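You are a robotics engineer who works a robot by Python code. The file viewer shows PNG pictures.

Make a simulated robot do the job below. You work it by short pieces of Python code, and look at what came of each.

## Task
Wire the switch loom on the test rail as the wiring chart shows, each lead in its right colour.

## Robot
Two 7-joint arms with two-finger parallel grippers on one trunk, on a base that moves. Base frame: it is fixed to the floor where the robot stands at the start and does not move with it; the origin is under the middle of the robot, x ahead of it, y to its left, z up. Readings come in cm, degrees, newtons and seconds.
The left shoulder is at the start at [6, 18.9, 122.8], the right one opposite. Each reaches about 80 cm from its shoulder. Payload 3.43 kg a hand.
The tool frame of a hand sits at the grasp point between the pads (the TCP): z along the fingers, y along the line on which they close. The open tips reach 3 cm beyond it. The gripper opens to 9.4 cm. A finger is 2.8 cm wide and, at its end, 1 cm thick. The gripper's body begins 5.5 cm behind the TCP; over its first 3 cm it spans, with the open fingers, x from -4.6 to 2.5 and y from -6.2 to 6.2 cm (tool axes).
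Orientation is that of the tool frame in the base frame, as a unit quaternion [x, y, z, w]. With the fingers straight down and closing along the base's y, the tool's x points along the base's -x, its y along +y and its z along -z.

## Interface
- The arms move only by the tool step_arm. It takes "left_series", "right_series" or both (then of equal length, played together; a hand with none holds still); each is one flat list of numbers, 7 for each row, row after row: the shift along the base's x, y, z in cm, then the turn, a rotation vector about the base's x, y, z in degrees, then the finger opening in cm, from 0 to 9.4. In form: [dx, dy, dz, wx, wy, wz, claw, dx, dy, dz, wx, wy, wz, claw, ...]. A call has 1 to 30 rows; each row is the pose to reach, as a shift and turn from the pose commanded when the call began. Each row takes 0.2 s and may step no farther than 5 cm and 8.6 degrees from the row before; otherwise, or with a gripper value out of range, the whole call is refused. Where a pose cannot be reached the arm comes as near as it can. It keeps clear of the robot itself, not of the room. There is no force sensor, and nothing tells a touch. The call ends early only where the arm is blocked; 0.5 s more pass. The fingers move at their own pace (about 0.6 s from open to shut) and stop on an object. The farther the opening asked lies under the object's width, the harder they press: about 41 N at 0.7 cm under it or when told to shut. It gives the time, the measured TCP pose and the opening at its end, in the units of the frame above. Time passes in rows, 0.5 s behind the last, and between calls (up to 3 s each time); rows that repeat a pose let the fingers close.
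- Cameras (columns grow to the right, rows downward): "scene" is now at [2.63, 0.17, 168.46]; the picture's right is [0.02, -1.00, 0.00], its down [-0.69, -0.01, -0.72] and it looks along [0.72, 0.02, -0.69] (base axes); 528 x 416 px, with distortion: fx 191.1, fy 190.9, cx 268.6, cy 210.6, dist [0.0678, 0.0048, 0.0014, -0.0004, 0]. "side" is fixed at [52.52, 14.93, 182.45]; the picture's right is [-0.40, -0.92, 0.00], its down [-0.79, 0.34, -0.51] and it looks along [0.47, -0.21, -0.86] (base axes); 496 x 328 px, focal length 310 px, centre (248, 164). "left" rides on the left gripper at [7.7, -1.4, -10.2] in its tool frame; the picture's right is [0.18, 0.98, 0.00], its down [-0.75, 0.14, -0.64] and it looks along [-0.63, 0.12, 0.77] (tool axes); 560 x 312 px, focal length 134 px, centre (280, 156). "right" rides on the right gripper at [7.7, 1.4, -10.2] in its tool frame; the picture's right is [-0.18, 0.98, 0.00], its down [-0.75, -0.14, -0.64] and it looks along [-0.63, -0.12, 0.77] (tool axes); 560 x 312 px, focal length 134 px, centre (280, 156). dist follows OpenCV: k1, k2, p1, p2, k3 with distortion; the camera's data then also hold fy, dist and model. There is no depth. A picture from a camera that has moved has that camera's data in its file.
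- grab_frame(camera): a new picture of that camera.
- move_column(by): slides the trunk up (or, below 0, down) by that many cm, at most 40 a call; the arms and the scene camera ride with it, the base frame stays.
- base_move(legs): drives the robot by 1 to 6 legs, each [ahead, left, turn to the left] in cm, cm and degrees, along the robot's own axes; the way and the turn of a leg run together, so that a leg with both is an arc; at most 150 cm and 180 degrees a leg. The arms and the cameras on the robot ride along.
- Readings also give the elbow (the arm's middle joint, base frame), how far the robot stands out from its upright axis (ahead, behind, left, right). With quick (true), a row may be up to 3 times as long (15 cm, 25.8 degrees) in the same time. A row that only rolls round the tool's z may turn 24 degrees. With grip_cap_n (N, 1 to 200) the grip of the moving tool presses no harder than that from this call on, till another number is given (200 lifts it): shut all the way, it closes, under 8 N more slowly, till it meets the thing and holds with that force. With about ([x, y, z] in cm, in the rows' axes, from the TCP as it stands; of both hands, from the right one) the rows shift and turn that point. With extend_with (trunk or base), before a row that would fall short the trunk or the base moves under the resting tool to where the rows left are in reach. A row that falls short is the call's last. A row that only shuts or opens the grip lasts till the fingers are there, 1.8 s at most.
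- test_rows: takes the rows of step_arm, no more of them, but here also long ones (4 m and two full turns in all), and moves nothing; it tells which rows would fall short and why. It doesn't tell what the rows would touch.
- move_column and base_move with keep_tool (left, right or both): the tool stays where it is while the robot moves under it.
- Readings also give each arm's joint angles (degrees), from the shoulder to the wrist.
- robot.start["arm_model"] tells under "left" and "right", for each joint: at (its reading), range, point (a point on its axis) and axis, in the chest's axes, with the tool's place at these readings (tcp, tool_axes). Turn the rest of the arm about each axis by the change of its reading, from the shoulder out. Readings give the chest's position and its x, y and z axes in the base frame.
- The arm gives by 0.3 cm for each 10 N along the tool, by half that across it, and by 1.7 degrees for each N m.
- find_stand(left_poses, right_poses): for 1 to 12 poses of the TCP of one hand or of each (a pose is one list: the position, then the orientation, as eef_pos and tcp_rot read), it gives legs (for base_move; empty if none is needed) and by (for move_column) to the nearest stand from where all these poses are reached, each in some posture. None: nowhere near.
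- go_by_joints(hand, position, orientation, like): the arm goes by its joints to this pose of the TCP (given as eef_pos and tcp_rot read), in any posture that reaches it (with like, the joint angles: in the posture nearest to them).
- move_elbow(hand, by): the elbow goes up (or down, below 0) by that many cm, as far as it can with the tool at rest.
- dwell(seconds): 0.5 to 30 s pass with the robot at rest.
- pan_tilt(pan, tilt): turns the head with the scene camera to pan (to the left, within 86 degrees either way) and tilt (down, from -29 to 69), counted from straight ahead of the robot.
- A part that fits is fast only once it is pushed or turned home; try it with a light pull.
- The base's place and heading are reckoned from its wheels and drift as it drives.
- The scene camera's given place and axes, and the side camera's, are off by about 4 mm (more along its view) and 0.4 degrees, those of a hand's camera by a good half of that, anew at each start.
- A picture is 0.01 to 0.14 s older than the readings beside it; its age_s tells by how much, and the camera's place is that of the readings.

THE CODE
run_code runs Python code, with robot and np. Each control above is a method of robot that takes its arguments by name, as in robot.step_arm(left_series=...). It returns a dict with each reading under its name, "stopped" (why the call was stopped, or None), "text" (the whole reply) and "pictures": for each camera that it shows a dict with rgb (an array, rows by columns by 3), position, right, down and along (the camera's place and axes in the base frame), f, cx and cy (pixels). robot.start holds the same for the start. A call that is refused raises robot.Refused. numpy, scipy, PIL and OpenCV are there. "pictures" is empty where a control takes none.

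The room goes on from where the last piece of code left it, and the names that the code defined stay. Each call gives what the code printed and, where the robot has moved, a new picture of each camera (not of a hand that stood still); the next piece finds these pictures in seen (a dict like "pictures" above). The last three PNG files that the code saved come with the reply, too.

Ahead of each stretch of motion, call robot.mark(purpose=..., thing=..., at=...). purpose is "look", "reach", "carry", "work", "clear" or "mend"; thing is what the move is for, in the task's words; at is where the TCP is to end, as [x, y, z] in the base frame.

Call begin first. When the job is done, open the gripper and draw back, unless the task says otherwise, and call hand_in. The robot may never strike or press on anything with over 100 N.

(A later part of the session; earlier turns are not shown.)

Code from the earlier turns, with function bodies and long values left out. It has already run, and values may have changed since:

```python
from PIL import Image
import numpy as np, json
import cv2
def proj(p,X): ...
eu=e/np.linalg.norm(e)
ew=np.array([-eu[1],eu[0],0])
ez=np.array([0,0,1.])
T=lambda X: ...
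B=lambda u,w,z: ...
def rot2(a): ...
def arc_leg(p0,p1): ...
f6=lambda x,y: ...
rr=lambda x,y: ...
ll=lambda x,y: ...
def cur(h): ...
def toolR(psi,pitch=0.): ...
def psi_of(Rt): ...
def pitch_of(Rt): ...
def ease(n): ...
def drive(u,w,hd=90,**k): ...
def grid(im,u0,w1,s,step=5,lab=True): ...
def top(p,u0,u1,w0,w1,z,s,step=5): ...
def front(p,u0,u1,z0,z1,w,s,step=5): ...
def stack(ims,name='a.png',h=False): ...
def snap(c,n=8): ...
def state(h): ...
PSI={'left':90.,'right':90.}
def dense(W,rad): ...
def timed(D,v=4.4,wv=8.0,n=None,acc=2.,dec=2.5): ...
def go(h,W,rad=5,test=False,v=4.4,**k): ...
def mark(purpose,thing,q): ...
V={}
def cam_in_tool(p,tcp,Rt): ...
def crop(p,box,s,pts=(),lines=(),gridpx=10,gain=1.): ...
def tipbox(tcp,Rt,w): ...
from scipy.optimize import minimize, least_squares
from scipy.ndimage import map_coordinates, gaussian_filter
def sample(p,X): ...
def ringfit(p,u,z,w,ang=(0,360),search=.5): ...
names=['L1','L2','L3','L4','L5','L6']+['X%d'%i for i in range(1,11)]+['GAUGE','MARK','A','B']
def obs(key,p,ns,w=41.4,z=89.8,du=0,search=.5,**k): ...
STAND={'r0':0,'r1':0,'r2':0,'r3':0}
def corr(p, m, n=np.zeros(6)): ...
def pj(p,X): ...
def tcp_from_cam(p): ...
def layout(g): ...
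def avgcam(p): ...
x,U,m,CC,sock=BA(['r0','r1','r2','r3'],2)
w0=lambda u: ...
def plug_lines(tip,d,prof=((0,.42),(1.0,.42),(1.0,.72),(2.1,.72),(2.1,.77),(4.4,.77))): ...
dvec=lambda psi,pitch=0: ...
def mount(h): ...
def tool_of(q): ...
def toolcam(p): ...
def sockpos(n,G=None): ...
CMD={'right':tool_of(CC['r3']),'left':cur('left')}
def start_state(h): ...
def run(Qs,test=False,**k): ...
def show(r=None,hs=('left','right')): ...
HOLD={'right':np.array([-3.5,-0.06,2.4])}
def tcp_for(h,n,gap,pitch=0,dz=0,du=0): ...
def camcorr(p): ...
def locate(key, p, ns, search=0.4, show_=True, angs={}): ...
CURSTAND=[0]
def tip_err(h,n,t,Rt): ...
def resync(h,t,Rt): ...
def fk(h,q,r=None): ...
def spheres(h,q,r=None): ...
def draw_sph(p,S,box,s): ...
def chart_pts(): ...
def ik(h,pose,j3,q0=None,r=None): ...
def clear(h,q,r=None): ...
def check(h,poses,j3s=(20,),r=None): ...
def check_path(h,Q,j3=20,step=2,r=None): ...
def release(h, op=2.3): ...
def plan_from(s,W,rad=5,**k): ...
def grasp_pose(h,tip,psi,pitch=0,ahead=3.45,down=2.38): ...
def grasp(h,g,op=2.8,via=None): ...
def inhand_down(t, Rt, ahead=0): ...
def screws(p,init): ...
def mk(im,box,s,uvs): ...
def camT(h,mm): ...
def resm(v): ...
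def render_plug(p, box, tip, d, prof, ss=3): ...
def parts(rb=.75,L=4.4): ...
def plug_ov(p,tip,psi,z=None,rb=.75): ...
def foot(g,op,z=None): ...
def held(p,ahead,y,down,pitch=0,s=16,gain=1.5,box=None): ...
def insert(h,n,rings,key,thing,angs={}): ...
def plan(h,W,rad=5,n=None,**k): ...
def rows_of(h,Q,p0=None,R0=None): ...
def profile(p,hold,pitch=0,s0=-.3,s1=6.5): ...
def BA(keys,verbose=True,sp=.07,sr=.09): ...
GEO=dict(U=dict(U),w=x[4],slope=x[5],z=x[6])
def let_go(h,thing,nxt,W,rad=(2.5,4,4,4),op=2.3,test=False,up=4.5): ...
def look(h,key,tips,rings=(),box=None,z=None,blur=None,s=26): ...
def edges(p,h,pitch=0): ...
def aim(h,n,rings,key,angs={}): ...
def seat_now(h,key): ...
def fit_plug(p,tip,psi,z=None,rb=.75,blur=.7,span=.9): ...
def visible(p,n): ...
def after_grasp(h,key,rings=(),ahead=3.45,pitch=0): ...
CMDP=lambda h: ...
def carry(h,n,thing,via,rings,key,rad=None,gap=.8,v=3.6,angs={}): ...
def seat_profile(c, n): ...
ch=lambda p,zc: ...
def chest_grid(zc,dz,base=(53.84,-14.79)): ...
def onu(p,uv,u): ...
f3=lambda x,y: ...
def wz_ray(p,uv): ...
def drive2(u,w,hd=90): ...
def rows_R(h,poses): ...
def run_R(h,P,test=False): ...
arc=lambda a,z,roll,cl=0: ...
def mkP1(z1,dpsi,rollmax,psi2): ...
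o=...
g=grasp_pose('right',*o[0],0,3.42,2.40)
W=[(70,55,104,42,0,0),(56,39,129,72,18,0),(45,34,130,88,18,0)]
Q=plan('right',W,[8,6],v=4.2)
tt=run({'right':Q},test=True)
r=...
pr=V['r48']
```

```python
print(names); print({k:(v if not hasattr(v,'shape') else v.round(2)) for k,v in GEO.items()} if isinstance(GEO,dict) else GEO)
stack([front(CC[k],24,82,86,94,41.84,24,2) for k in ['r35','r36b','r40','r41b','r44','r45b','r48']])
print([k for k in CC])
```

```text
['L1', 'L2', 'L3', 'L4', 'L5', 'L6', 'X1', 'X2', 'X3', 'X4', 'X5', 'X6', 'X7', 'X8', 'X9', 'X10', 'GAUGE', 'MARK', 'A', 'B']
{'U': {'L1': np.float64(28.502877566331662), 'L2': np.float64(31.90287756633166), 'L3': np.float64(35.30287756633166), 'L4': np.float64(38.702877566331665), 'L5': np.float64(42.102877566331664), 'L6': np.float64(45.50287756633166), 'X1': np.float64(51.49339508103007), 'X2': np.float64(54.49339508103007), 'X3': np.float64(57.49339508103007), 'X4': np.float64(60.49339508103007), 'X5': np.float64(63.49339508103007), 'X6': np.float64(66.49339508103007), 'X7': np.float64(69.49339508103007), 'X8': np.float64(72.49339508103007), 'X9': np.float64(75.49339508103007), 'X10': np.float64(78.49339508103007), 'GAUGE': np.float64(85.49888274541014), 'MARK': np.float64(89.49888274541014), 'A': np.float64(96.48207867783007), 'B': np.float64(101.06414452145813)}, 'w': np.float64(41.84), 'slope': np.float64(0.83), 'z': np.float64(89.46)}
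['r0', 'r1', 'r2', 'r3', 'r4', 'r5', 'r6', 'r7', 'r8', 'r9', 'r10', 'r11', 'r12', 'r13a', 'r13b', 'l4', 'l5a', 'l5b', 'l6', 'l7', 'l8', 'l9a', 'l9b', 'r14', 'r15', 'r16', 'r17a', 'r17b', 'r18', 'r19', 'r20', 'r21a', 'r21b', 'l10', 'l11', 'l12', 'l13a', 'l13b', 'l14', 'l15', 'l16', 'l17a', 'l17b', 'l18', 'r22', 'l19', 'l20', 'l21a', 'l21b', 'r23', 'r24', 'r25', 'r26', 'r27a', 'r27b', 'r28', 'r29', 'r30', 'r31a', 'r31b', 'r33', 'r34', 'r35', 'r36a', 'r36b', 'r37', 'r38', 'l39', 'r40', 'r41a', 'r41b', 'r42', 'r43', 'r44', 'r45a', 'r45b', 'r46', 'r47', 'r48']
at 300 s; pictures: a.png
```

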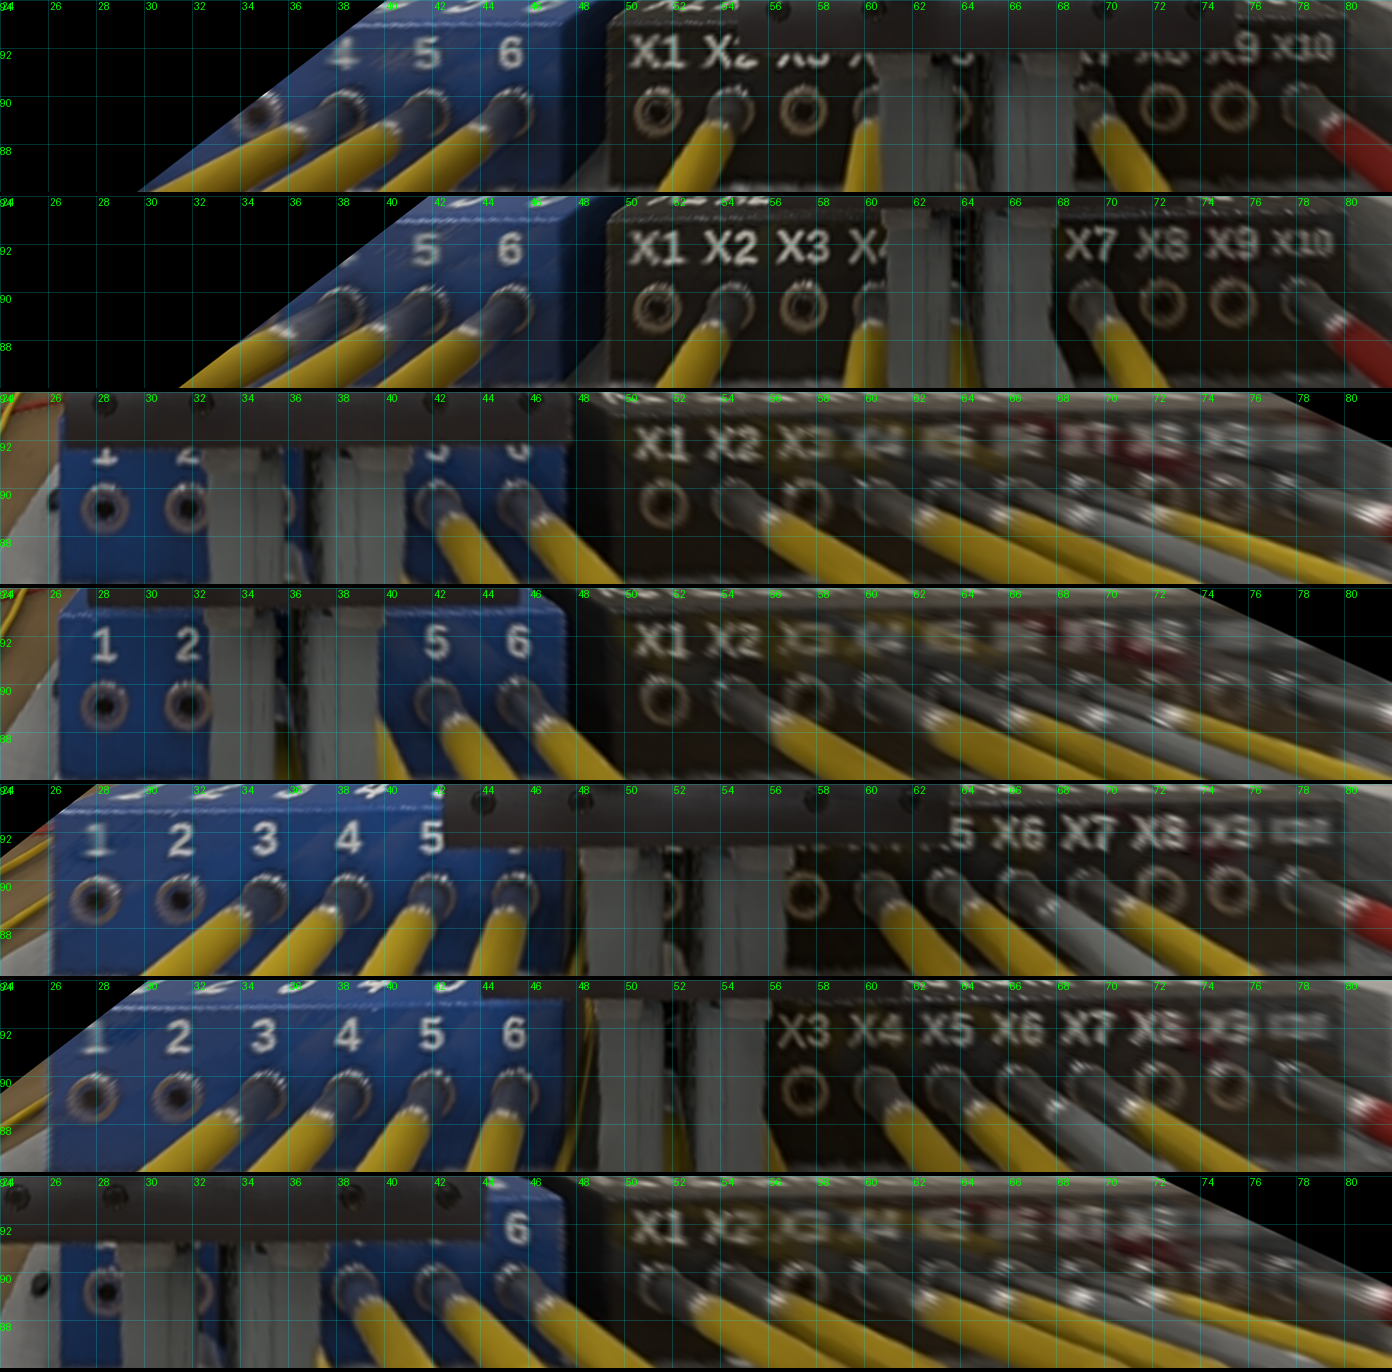

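```python
HOLD['right']=np.array([-3.56,-0.06,2.36])
e=insert('right','L2',['L1'],'r49','yellow lead plug in L2')
H=HOLD['right'];k='r49b' if e is not False else 'r49a'
stack([held(V[k],-H[0],H[1],H[2],0,s=8,box=(190,90,370,195))])
stack([front(CC[k_],24,60,86,94,41.84,36,2) for k_ in ['r41b',k]],'b.png')
```

```text
cmd right [31.87 38.85 91.82 90.48  0.    0.  ] read-cmd [ 0.02 -0.08 -0.09]
right [31.89 38.78 91.73] psi 90.5 pitch -0.5 roll 0.0 w 1.35 q [-47.9, 66.0, 27.2, 60.4, 0.8, 26.5, 46.8] elbow [ 43.15  28.77 135.13]
t 300.9 base [ 46.75   2.38 133.04] hd 90.2 stopped None []

 r49a tool [31.84 38.64 91.65] psi 90.45 pitch -0.42 minus cmd [-0.03 -0.21 -0.18] res 0.0
tip-socket [-0.03  0.63 -0.2 ]
cmd right [31.87 38.8  91.82 90.48  0.    0.  ] read-cmd [-0.02  0.37 -0.02]
right [31.84 39.17 91.8 ] psi 90.2 pitch 0.1 roll 0.1 w 1.35 q [-47.8, 66.0, 27.2, 60.3, 0.0, 26.1, 47.5] elbow [ 43.44  28.94 135.08]
t 302.3 base [ 46.75   2.42 132.92] hd 90.1 stopped None []

 r49b tool [31.85 39.12 91.72] psi 90.26 pitch 0.06 minus cmd [-0.02  0.32 -0.1 ] res 0.0
tip-socket after pull [-0.02  1.12 -0.1 ]
at 302 s; pictures: scene, right, side, a.png, b.png
```

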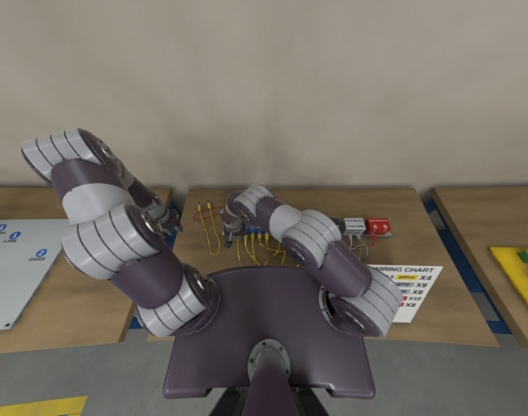

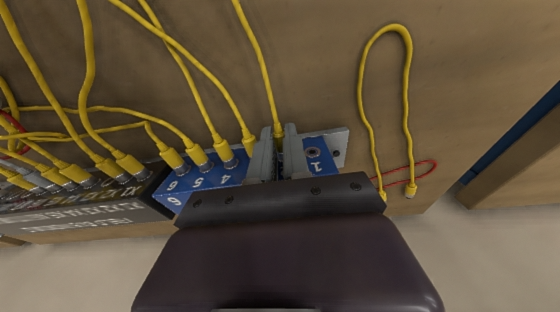

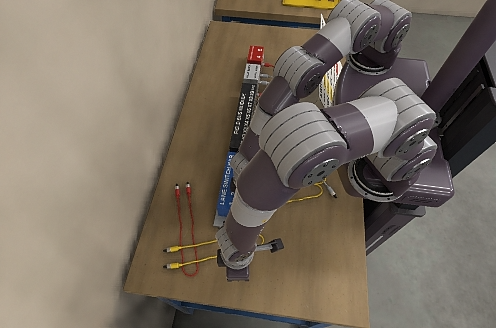

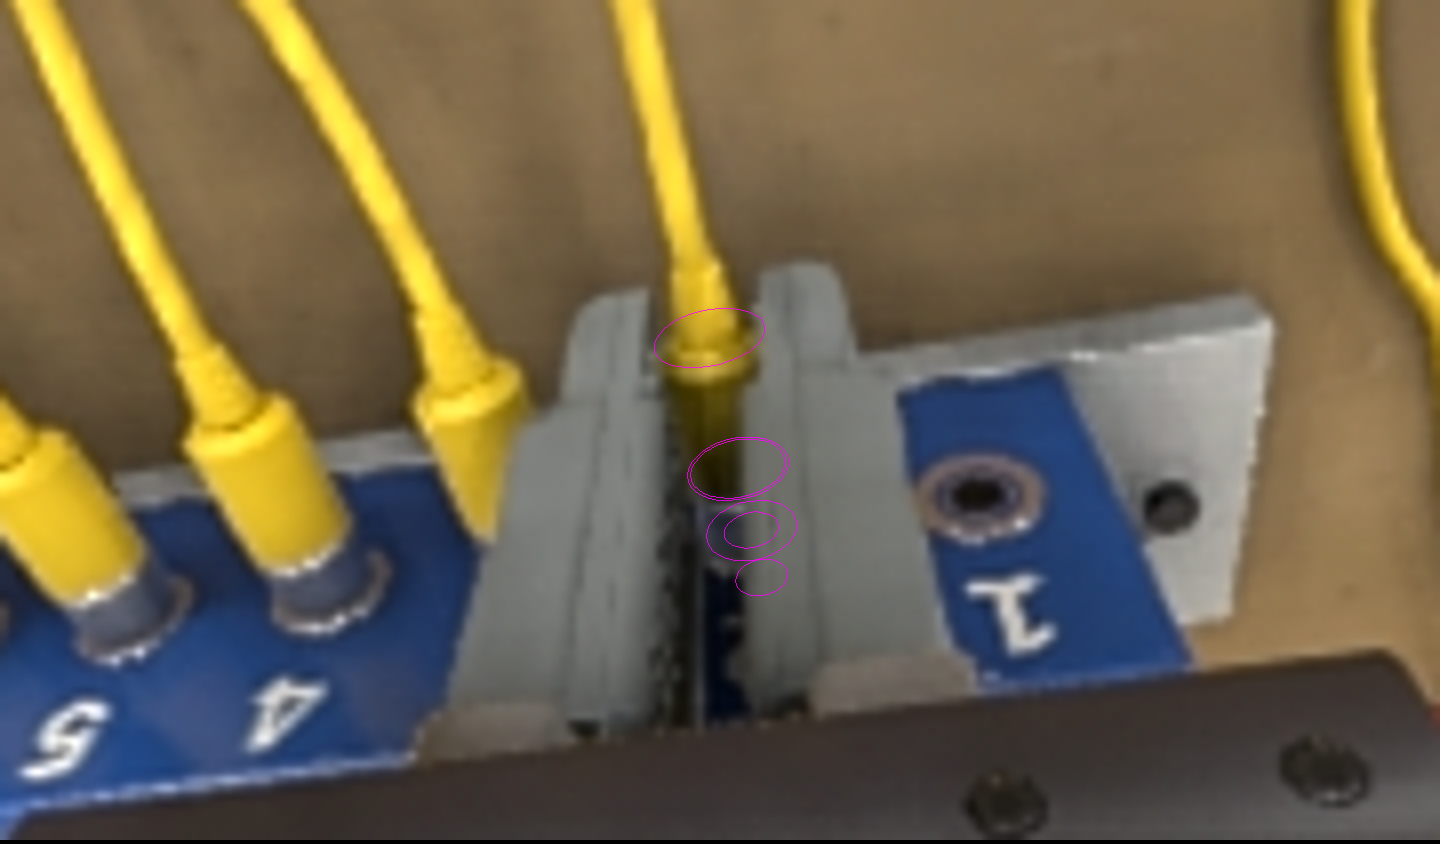

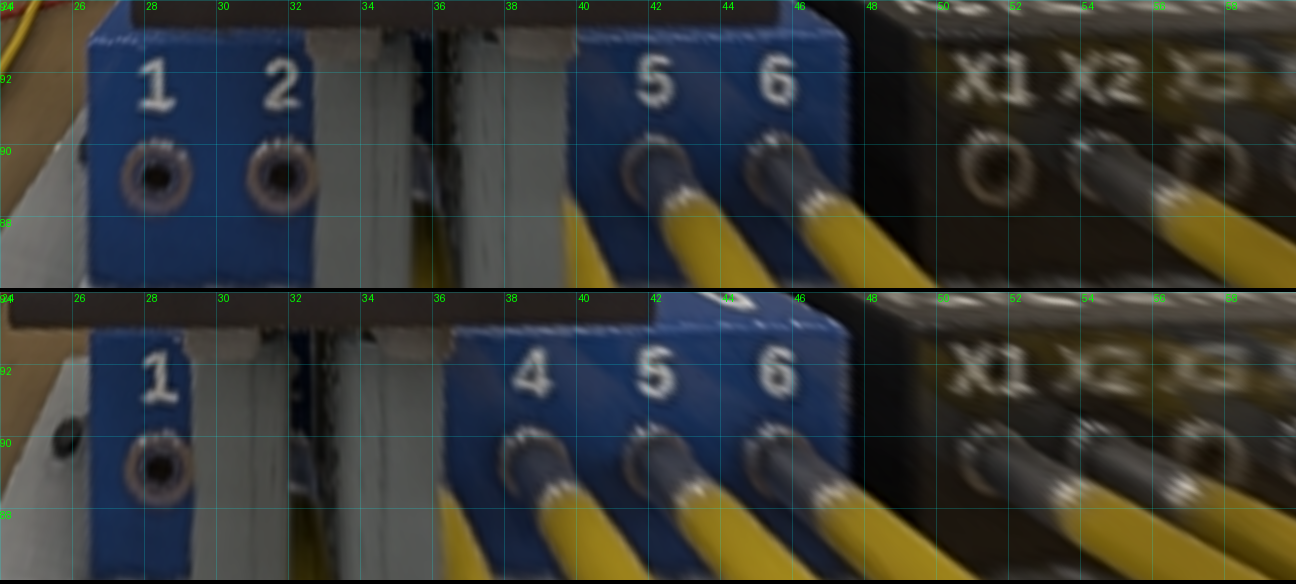

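```python
seat_now('right','r49b')
Q0=release('right',2.3);s=Q0[-1]
Qr=plan_from(s,[(s[0],s[1]-.3,s[2]+5.5),(40,39,104,86,0,2.6),(90,38,108,62,0,3)],[2.5,5],wv=8.3);n=len(Qr)
t,Rt=tool_of(camcorr(snap('left',6)));print(T(t)-T(CMD['left'][0]),psi_of(Rt),psi_of(CMD['left'][1]),PSI['left'],pitch_of(Rt))
CMD['left']=(.5*t+.5*CMD['left'][0],CMD['left'][1])
Ql=plan('left',[(12.5,53,102,105,0,2.8),(14.2,58.3,95.5,107,0,2.8)],4,n=n);print(n)
check_path('right',Qr,15,3)
tt=run({'right':np.vstack([Q0,Qr]),'left':np.vstack([Ql[:1],Ql[:1],Ql])},test=True)
if 'every row' in tt['text']:
    mark('clear','yellow lead plug in L2',Q0[-1]+[0,0,5.5,0,0,0]);run({'right':Q0})
    mark('reach','last yellow lead plug',Ql[-1]);r=run({'right':Qr,'left':Ql})
    o=look('left','l50',[((12.9,62.4),107),((8.3,61.2),105)])
```

```text
[-0.07  0.42 -0.18] 99.54339772320449 99.9 99.9 0.05953872640965863
17
clear/err [(20.6, 12, 0.0), (22.3, 17, 0.0), (13.2, 23, 0.0), (8.9, 23, 0.0), (9.6, 23, 0.0), (10.3, 23, 0.0), (10.4, 23, 0.0)]
TEST every row is in reach
cmd right [31.85 39.12 91.72 90.48  0.    2.3 ] read-cmd [0.1  0.31 0.08]
right [31.94 39.43 91.8 ] psi 90.2 pitch -0.1 roll 0.1 w 2.34 q [-47.6, 66.6, 26.8, 59.6, 0.0, 26.7, 47.3] elbow [ 43.27  28.56 134.95]
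t 303.2 base [ 46.75   2.38 132.99] hd 90.2 stopped None []
cmd right [ 90.  38. 108.  62.   0.   3.] read-cmd [0.13 0.37 0.02]
cmd left [ 14.2  58.3  95.5 107.    0.    2.8] read-cmd [-0.03  0.03  0.1 ]
right [ 90.13  38.37 108.02] psi 62.0 pitch 0.0 roll 0.0 w 2.94 q [39.6, 28.1, 34.0, 91.6, 0.3, 26.2, -11.6] elbow [ 80.48  26.16 151.27]
left [14.17 58.33 95.6 ] psi 106.9 pitch 0.1 roll 0.2 w 2.86 q [15.4, 73.9, 13.9, 51.8, -0.2, 40.1, 1.6] elbow [ 19.75  38.58 134.58]
t 307.0 base [ 46.75   2.39 133.05] hd 90.1 stopped None []
tool [14.16 58.31 95.57] minus cmd [-0.04  0.01  0.07]
plug tip [12.66 62.23] psi 110.8 cost 0.191
plug tip [ 8.29 60.87] psi 101.0 cost 0.266
at 307 s; pictures: scene, right, left, side, a.png
```

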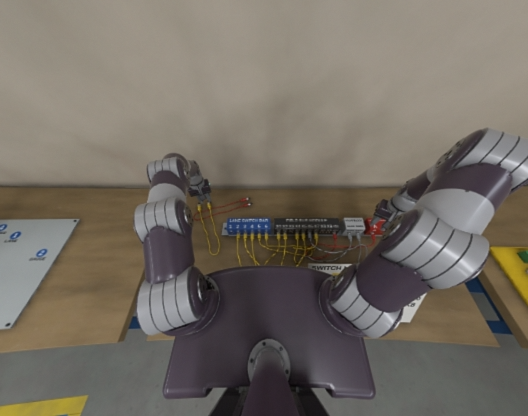

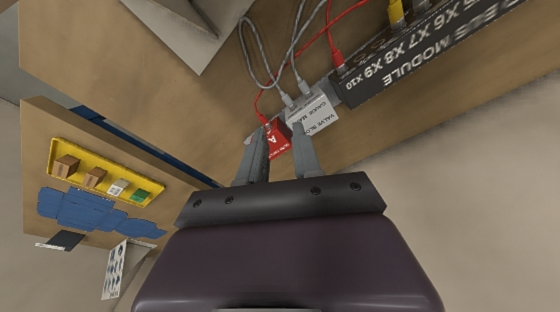

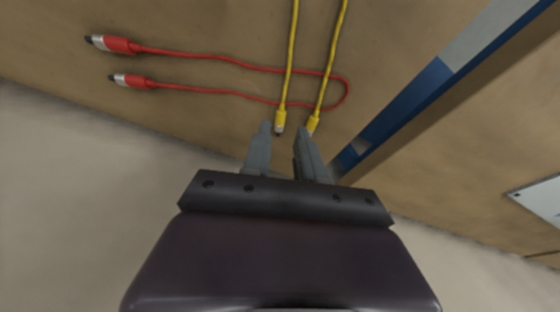

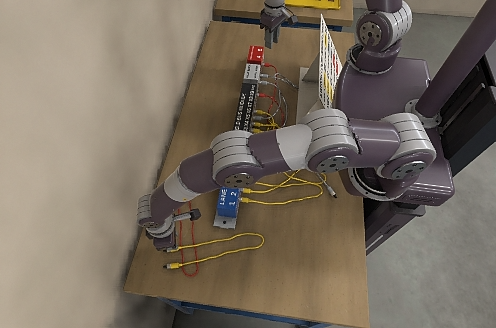

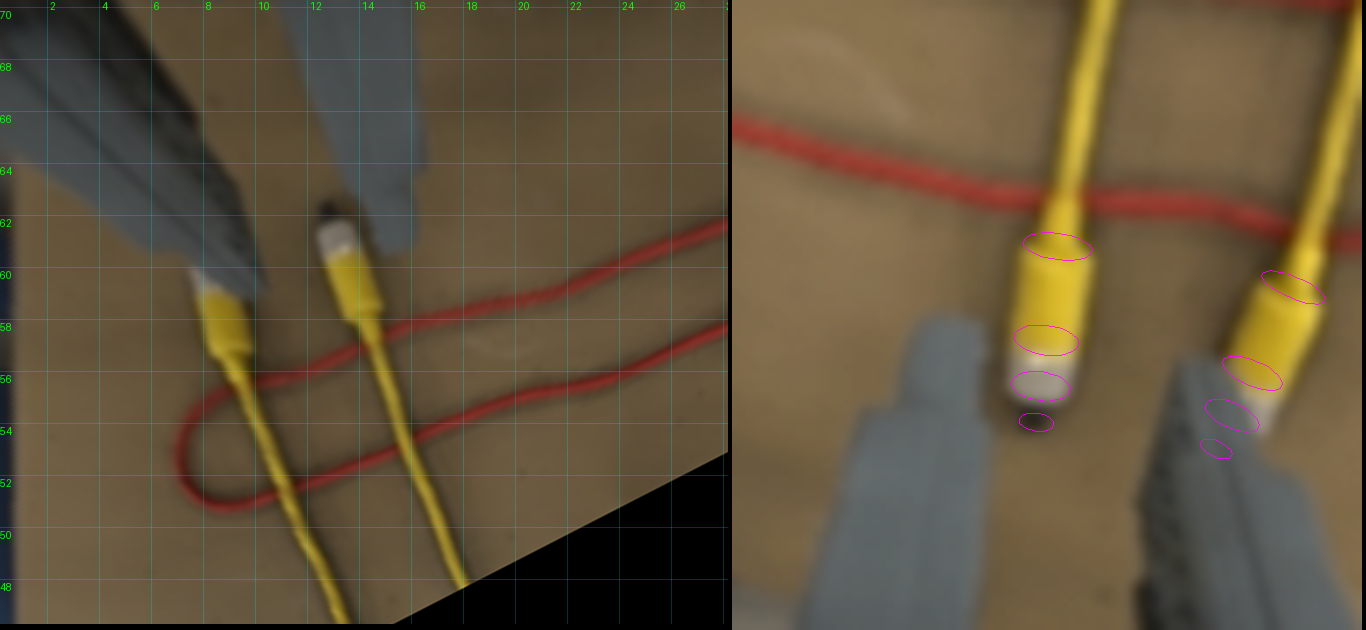

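```python
g=grasp_pose('left',*o[0],0,3.35,2.38);print(g)
tt=run({'left':plan('left',[(*g,2.8)],1.5)},test=True)
if 'every row' in tt['text']:
    mark('reach','last yellow lead plug',g);r=grasp('left',g,2.7)
    after_grasp('left','l51',ahead=3.35)
    H=HOLD['left'];stack([held(V['l51'],-H[0],H[1],H[2],0,s=8,box=(190,90,370,195))])
```

```text
[ 13.87  59.11  88.19 110.79   0.  ]
TEST every row is in reach
7 rows
cmd left [ 13.87  59.11  88.19 110.79   0.     0.  ] read-cmd [-0.06 -0.06 -0.09]
left [13.81 59.05 88.1 ] psi 110.5 pitch -0.0 roll 0.2 w 1.36 q [15.5, 94.2, 6.3, 34.8, -0.2, 44.6, 5.1] elbow [ 19.93  38.07 125.57]
t 309.0 base [ 46.75   2.39 133.05] hd 90.1 stopped None []
tool [13.83 59.11 88.12] minus cmd [-0.05 -0.01 -0.07]
down 2.3440266824682583
edges: nut/body 2.24 rear 4.05
at 309 s; pictures: scene, left, side, a.png
```

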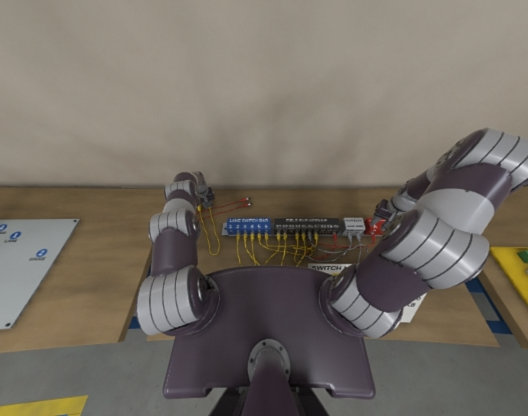

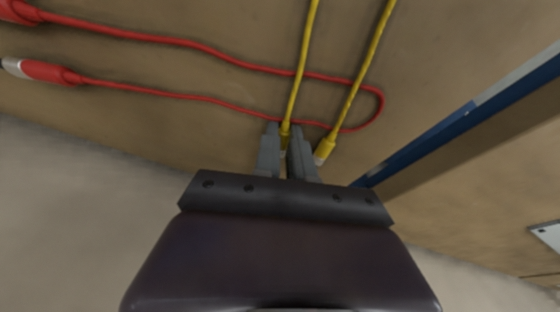

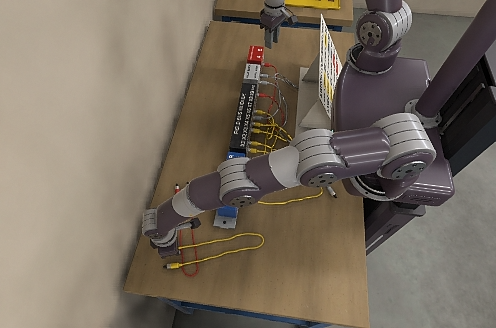

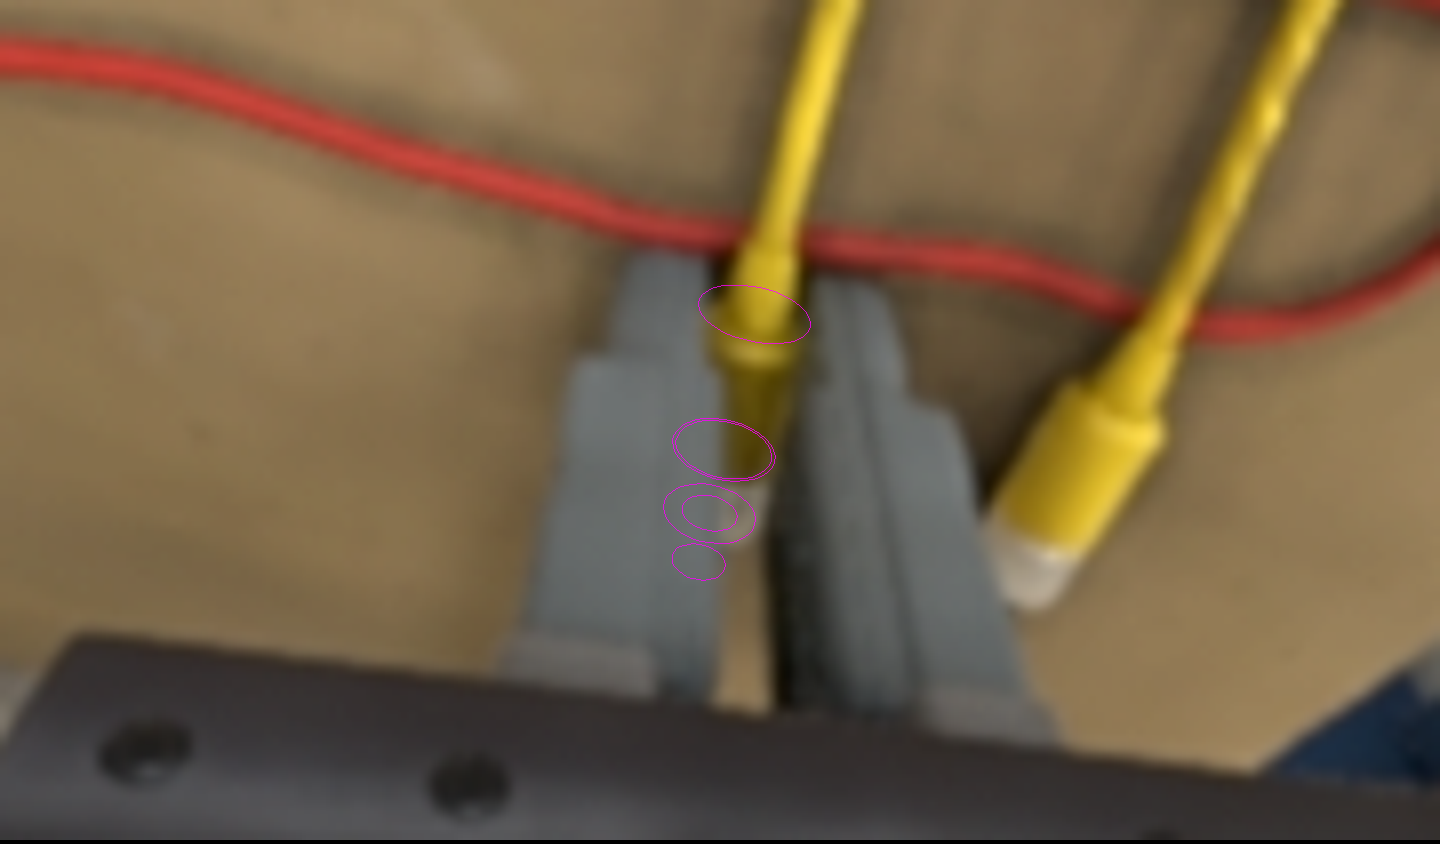

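```python
POLY={'right':np.array([(172,225),(190,188),(228,182),(256,124),(303,119),(326,173),(366,168),(390,207),(448,312),(127,312)],np.float32),
      'left':np.array([(176,204),(196,166),(236,170),(260,118),(308,123),(335,181),(379,187),(397,222),(444,312),(118,312)],np.float32)}
def facepts(n,du,dz):
    s=T(sockpos(n));U_,Z_=np.meshgrid(du,dz)
    return O_pts(s[0]+U_,s[1]+U_*np.radians(GEO['slope'])*0,s[2]+Z_)
def O_pts(U_,W_,Z_):
    o=B(0,0,0);return o+U_[...,None]*eu+np.broadcast_to(W_,U_.shape)[...,None]*ew+Z_[...,None]*ez
DU=np.arange(-1.4,1.41,.07);DZ=np.arange(1.45,3.21,.07)
def lab_ok(q,n,m=.3):
    X=facepts(n,np.linspace(-1.4-m,1.4+m,7),np.linspace(1.45-m*.5,3.2+m*.5,4)).reshape(-1,3)
    if ((X-q['position'])@q['along']).min()<3: return False
    uv=proj(q,X)
    if (uv<3).any() or (uv[:,0]>556).any() or (uv[:,1]>308).any(): return False
    return all(cv2.pointPolygonTest(POLY[q['cam']],(float(a),float(b)),False)<0 for a,b in uv)
def lab_res(q,n):
    uv=proj(q,facepts(n,np.array([-.5,.5]),np.array([1.8,2.8])).reshape(-1,3));a=uv[1]-uv[0];b=uv[2]-uv[0]
    return np.linalg.svd(np.array([a,b]))[1][-1]
good=['r4','r5','r6','r7','r8','r9','r12','r13a','r13b','r16','r17a','r17b','r20','r21a','r21b','r26','r27a','r27b','r30','r31a','r31b','r35','r36a','r36b','r40','r41a','r41b','r44','r45a','r45b']
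LAB={}
for n in names:
    c_=sorted([(lab_res(CC[k],n),k) for k in good if lab_ok(CC[k],n)],reverse=True)[:3]
    if c_:
        LAB[n]=np.mean([sample(CC[k],facepts(n,DU,DZ)).min(-1) for _,k in c_],0);print(n,[(round(a,1),k) for a,k in c_],end='; ')
def labfit(q,n,search=.5):
    res=lab_res(q,n);ref=gaussian_filter(LAB[n],max(.01,(.9/res if q['cam']=='left' else .45/res)/.07-.6));ref=ref-ref.mean();ref/=np.linalg.norm(ref)
    def cost(v):
        I=sample(q,facepts(n,DU+v[0],DZ+v[1])).min(-1);I=I-I.mean();return -(I*ref).sum()/np.linalg.norm(I)
    v=min([np.array([a,b]) for a in np.arange(-search,search+.01,.125) for b in np.arange(-search,search+.01,.125)],key=cost)
    o=minimize(cost,v,method='Nelder-Mead',options=dict(xatol=.004,fatol=1e-5,initial_simplex=np.vstack([v,v+.08*np.eye(2)])));return o.x,-o.fun,res
def locate(key,p,ns,search=.4,show_=True,angs={},labs=True):
    q0=camcorr(p);Xs=[];uv=[];sg=[]
    for n in ns:
        if not visible(p,n): continue
        s=T(sockpos(n));xx,c=ringfit(q0,s[0],s[2],s[1],search=search,ang=angs.get(n,(0,360)))
        if show_: print('  ',n,xx-s[[0,2]],'%.2f'%c,end=';')
        if c<=.62: Xs.append(sockpos(n));uv.append(proj(q0,B(xx[0],s[1],xx[1])));sg.append(1.)
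    for n in (LAB if labs else []):
        if lab_ok(q0,n) and lab_res(q0,n)>2.2:
            v,c,res=labfit(q0,n)
            if show_: print(' lab',n,v,'%.2f'%c,end=';')
            if c>.8: X=sockpos(n)+ez*2.3;Xs.append(X);uv.append(proj(q0,X+eu*v[0]+ez*v[1]));sg.append(1.5)
    X=np.array(Xs);uv=np.array(uv);sg=np.array(sg)
    def res(y):
        q=corr(q0,y);sc_=q['f']/((X-q['position'])@q['along'])
        return np.r_[((pj(q,X)-uv)/(sg*np.hypot(.15,.012*sc_))[:,None]).ravel(),y/np.r_[[.4]*3,[.1]*3]]
    if len(X): o=least_squares(res,np.zeros(6),loss='soft_l1');q=corr(q0,o.x);mx=np.abs(o.fun[:-6]).max().round(1)
    else: q=q0;mx=None
    STAND[key]=CURSTAND[0];V[key]=p;CC[key]=q
    t,Rt=tool_of(q);print('\n',key,'tool',T(t),'psi %.2f pitch %.2f'%(psi_of(Rt),pitch_of(Rt)),'minus cmd',T(t)-T(CMD[p['cam']][0]),'n',len(X),'res',mx)
    return t,Rt
print()
for k in ['r44','r48','r49b','l8','l9b','l12','l16','l17b','l20','l21b']:
    t0=tool_of(CC[k])[0];t,Rt=locate('tmp',V[k],[],show_=False);print('   ',k,'labels only minus rings',T(t)-T(t0))
```

```text
L1 [(np.float64(6.4), 'r41b')]; L2 [(np.float64(5.4), 'r44'), (np.float64(5.2), 'r45b'), (np.float64(5.2), 'r45a')]; L3 [(np.float64(5.6), 'r44'), (np.float64(5.5), 'r45b'), (np.float64(5.5), 'r45a')]; L4 [(np.float64(6.0), 'r44'), (np.float64(5.9), 'r45b'), (np.float64(5.8), 'r45a')]; L5 [(np.float64(6.2), 'r45b'), (np.float64(5.3), 'r16'), (np.float64(5.3), 'r17b')]; L6 [(np.float64(6.6), 'r45b'), (np.float64(5.6), 'r16'), (np.float64(5.6), 'r17b')]; X1 [(np.float64(6.2), 'r17b'), (np.float64(5.9), 'r35'), (np.float64(5.8), 'r36b')]; X2 [(np.float64(6.4), 'r17b'), (np.float64(6.1), 'r36b'), (np.float64(5.9), 'r31b')]; X3 [(np.float64(6.4), 'r36b'), (np.float64(6.2), 'r31b'), (np.float64(5.9), 'r21b')]; X4 [(np.float64(6.5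), 'r31b'), (np.float64(6.2), 'r21b'), (np.float64(5.3), 'r9')]; X5 [(np.float64(6.5), 'r21b'), (np.float64(5.6), 'r9'), (np.float64(5.6), 'r5')]; X6 [(np.float64(5.9), 'r9'), (np.float64(5.9), 'r5'), (np.float64(5.8), 'r4')]; X7 [(np.float64(6.2), 'r9'), (np.float64(6.1), 'r7'), (np.float64(6.0), 'r8')]; X8 [(np.float64(6.5), 'r9'), (np.float64(6.4), 'r7'), (np.float64(6.3), 'r8')]; X9 [(np.float64(5.6), 'r27b'), (np.float64(5.6), 'r26'), (np.float64(5.6), 'r27a')]; X10 [(np.float64(5.9), 'r27b'), (np.float64(5.9), 'r26'), (np.float64(5.9), 'r27a')]; GAUGE [(np.float64(6.0), 'r12'), (np.float64(5.9), 'r13b'), (np.float64(5.9), 'r13a')]; MARK [(np.float64(6.3), 'r13b'), (np.float64(6.2), 'r13a'), (np.float64(4.7), 'r9')]; A [(np.float64(3.8), 'r4'), (np.float64(3.8), 'r5'), (np.float64(3.7), 'r9')]; B [(np.float64(4.5), 'r27b'), (np.float64(3.3), 'r4'), (np.float64(3.3), 'r5')]; 

 tmp tool [51.19 37.21 91.73] psi 90.27 pitch -0.22 minus cmd [-38.81  -0.79 -16.27] n 9 res 1.6
    r44 labels only minus rings [ 0.02 -0.02  0.02]

 tmp tool [31.84 37.06 91.64] psi 90.47 pitch 0.12 minus cmd [-58.16  -0.94 -16.36] n 6 res 0.6
    r48 labels only minus rings [ 0.04 -0.1   0.07]

 tmp tool [31.95 39.08 91.76] psi 90.28 pitch 0.06 minus cmd [-58.05   1.08 -16.24] n 8 res 1.2
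    r49b labels only minus rings [ 0.1  -0.04  0.04]

 tmp tool [42.27 37.16 92.1 ] psi 90.42 pitch -0.01 minus cmd [ 28.39 -21.96   3.91] n 4 res 0.9
    l8 labels only minus rings [ 0.02 -0.05  0.1 ]

 tmp tool [42.23 39.18 92.12] psi 90.55 pitch 0.19 minus cmd [ 28.35 -19.93   3.92] n 6 res 0.9
    l9b labels only minus rings [ 0.06 -0.04  0.04]

 tmp tool [38.63 37.43 91.99] psi 90.38 pitch 0.12 minus cmd [ 24.76 -21.69   3.8 ] n 4 res 0.5
    l12 labels only minus rings [ 0.01 -0.02  0.1 ]

 tmp tool [54.53 37.57 91.77] psi 90.23 pitch -0.06 minus cmd [ 40.65 -21.54   3.57] n 8 res 1.9
    l16 labels only minus rings [-0.03 -0.03  0.08]

 tmp tool [54.53 39.22 91.85] psi 90.28 pitch -0.17 minus cmd [ 40.66 -19.89   3.65] n 9 res 0.8
    l17b labels only minus rings [-0.01 -0.03  0.08]

 tmp tool [85.48 37.36 91.97] psi 90.09 pitch 0.01 minus cmd [ 71.61 -21.75   3.77] n 9 res 2.8
    l20 labels only minus rings [-0.07 -0.02  0.05]

 tmp tool [85.56 39.51 91.93] psi 90.25 pitch 0.19 minus cmd [ 71.68 -19.6    3.73] n 9 res 2.4
    l21b labels only minus rings [-0.05 -0.02  0.06]
at 309 s; pictures: none, as the robot has not moved
```

```python
HOLD['left']=np.array([-3.42,0.03,2.36])
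res=carry('left','X3','last yellow lead plug to X3',[(17,55,104,108,0,0),(40,37,114,97,0,0),(56.5,36.5,102,91,0,0)],['L1','X8','X9'],'l52',rad=[6,8,4,1.2],v=4.0)
pl=V['l52'];Image.fromarray(pl['rgb']).resize((1400,780),Image.LANCZOS).save('b.png')
```

```text
21 rows
clear/err [(35.2, 12, 0.0), (38.5, 12, 0.0), (37.3, 23, 0.0), (27.6, 23, 0.0), (17.9, 23, 0.0), (7.8, 23, 0.0), (7.0, 23, 0.0), (9.2, 23, 0.0)]
TEST every row is in reach
cmd left [57.56 37.55 91.82 90.48  0.    0.  ] read-cmd [ 0.18 -0.04 -0.13]
left [57.74 37.51 91.69] psi 90.2 pitch 0.1 roll 0.2 w 1.35 q [-45.8, 60.7, 30.9, 69.9, -0.7, 18.6, 46.7] elbow [ 49.21  29.16 136.6 ]
t 314.0 base [ 46.75   2.39 132.9 ] hd 90.1 stopped None []
   L1 [0.3  0.18] 0.89;   X8 [-0.16  0.02] 0.47;   X9 [-0.16  0.01] 0.47; lab L1 [0.5  0.06] 0.85; lab L2 [0.28 0.07] 0.88; lab L3 [0.29 0.02] 0.95; lab L4 [0.2  0.03] 0.96; lab L5 [0.13 0.01] 0.95; lab X7 [-0.13 -0.02] 0.94; lab X8 [-0.15 -0.03] 0.96; lab X9 [-0.25 -0.  ] 0.96; lab X10 [-0.27 -0.01] 0.94;
 l52 tool [57.73 37.44 91.78] psi 90.27 pitch 0.03 minus cmd [ 0.17 -0.11 -0.05] n 11 res 2.5
tip-socket [ 0.18 -0.91 -0.05]
edges: nut/body 2.32 rear 4.11
at 314 s; pictures: scene, left, side, a.png, b.png
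```

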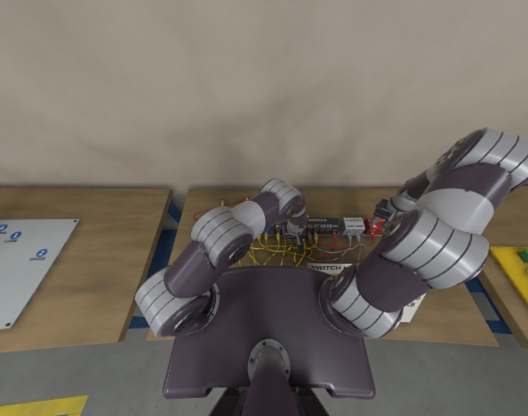

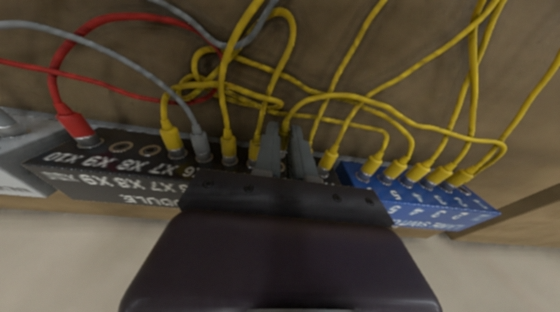

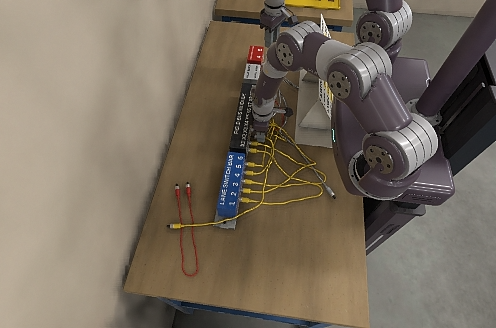

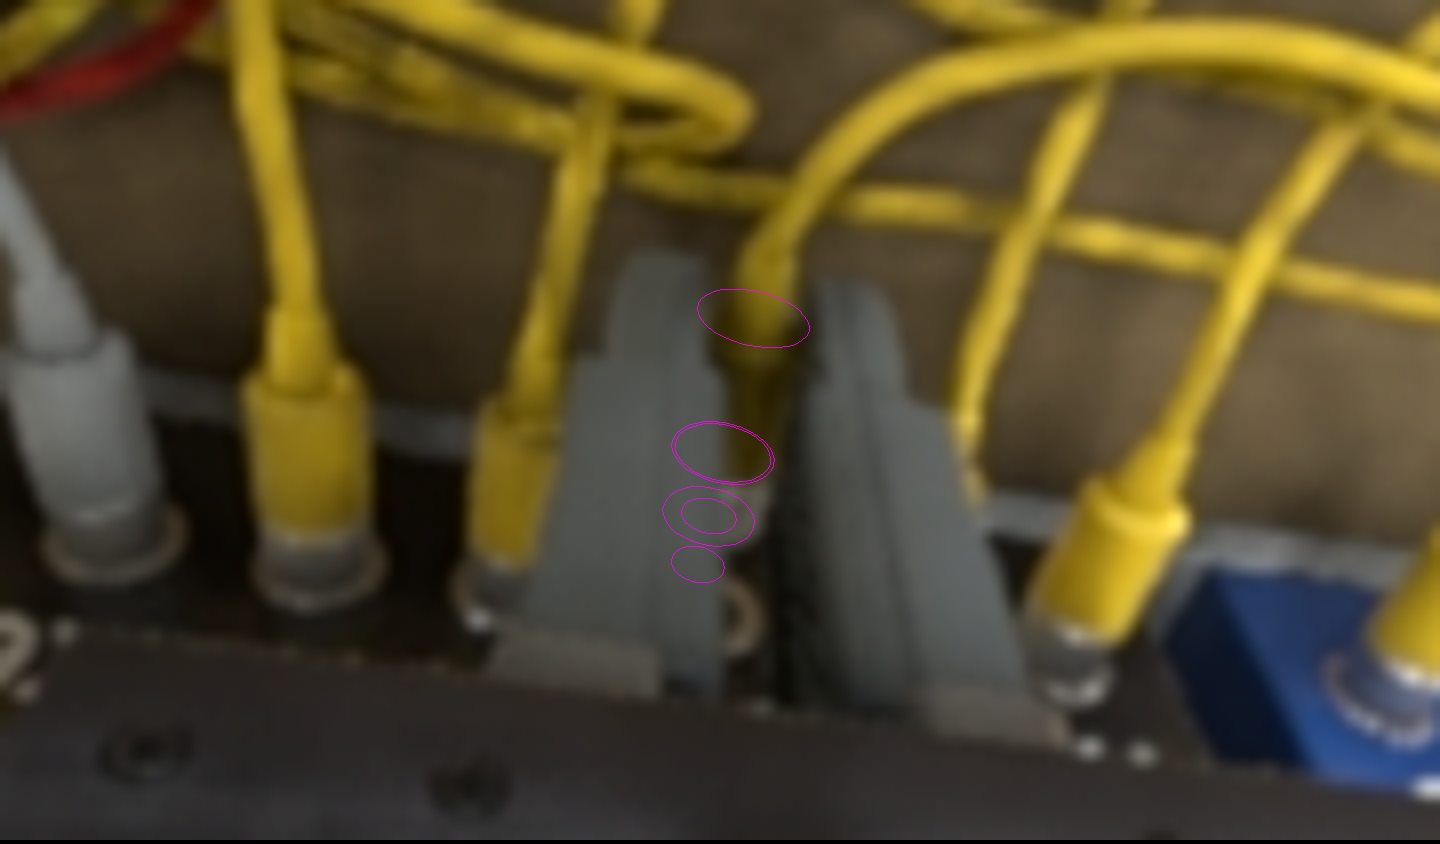

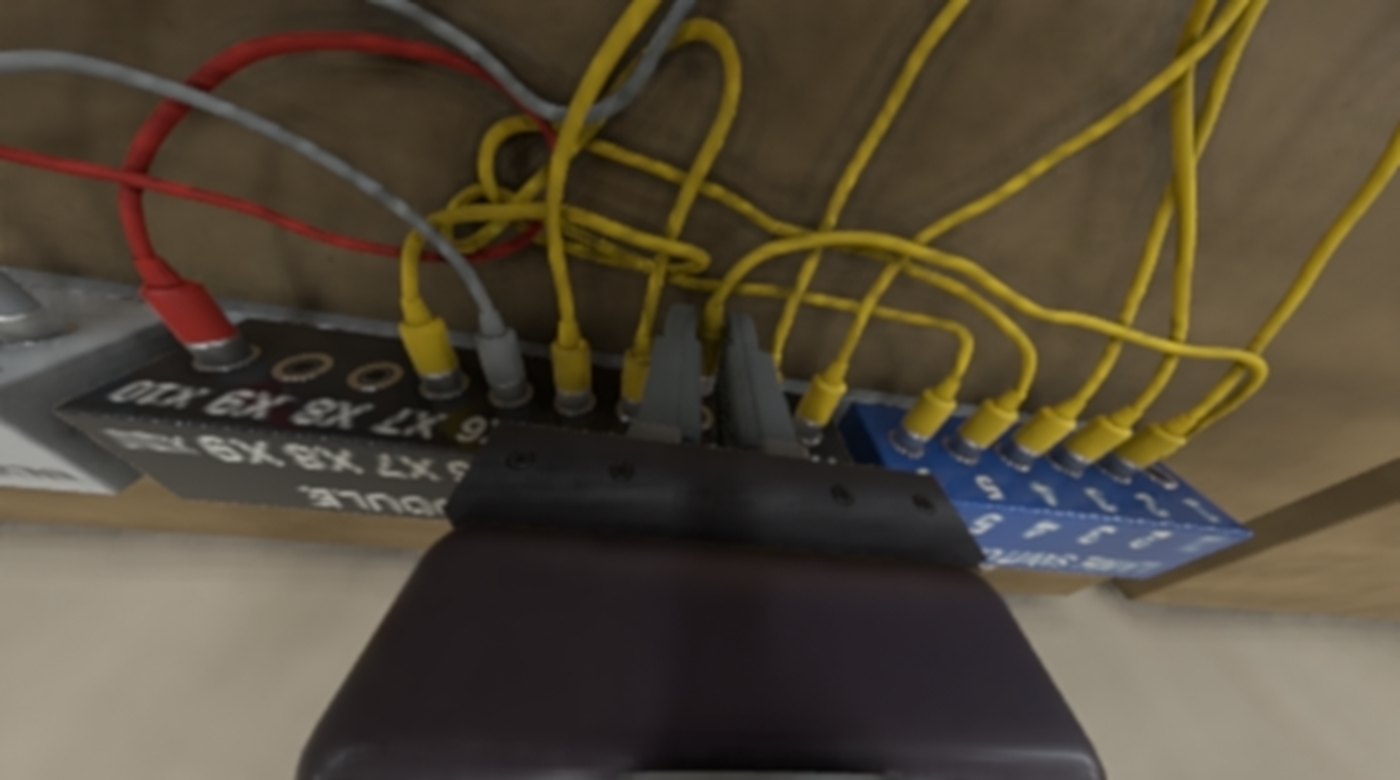

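```python
e=insert('left','X3',['X8','X9'],'l53','last yellow lead plug in X3')
H=HOLD['left'];k='l53b' if e is not False else 'l53a'
stack([held(V[k],-H[0],H[1],H[2],0,s=8,box=(190,90,370,195))])
pd=snap('side',20)
stack([top(pd,0,70,0,70,85.8,15)],'b.png',h=True)
```

```text
cmd left [57.54 39.2  91.82 90.48  0.    0.  ] read-cmd [ 0.01 -0.3   0.1 ]
left [57.55 38.9  91.92] psi 90.1 pitch -0.3 roll 0.4 w 1.35 q [-44.0, 62.0, 29.5, 68.1, 0.2, 20.9, 43.8] elbow [ 48.62  29.79 136.5 ]
t 315.3 base [ 46.75   2.38 132.96] hd 90.1 stopped None []

 l53a tool [57.52 38.79 91.92] psi 90.08 pitch -0.35 minus cmd [-0.02 -0.41  0.1 ] n 11 res 2.7
tip-socket [-0.02  0.42  0.08]
cmd left [57.55 39.15 91.82 90.48  0.    0.  ] read-cmd [0.06 0.31 0.12]
left [57.61 39.46 91.94] psi 90.1 pitch 0.1 roll 0.2 w 1.35 q [-43.8, 61.9, 29.6, 68.0, -0.6, 20.4, 44.6] elbow [ 48.23  29.91 136.67]
t 316.9 base [ 46.74   2.42 132.99] hd 90.2 stopped None []

 l53b tool [57.53 39.31 91.89] psi 90.24 pitch 0.16 minus cmd [-0.01  0.16  0.07] n 14 res 2.8
tip-socket after pull [-0.01  0.96  0.08]
at 317 s; pictures: scene, left, side, a.png, b.png
```

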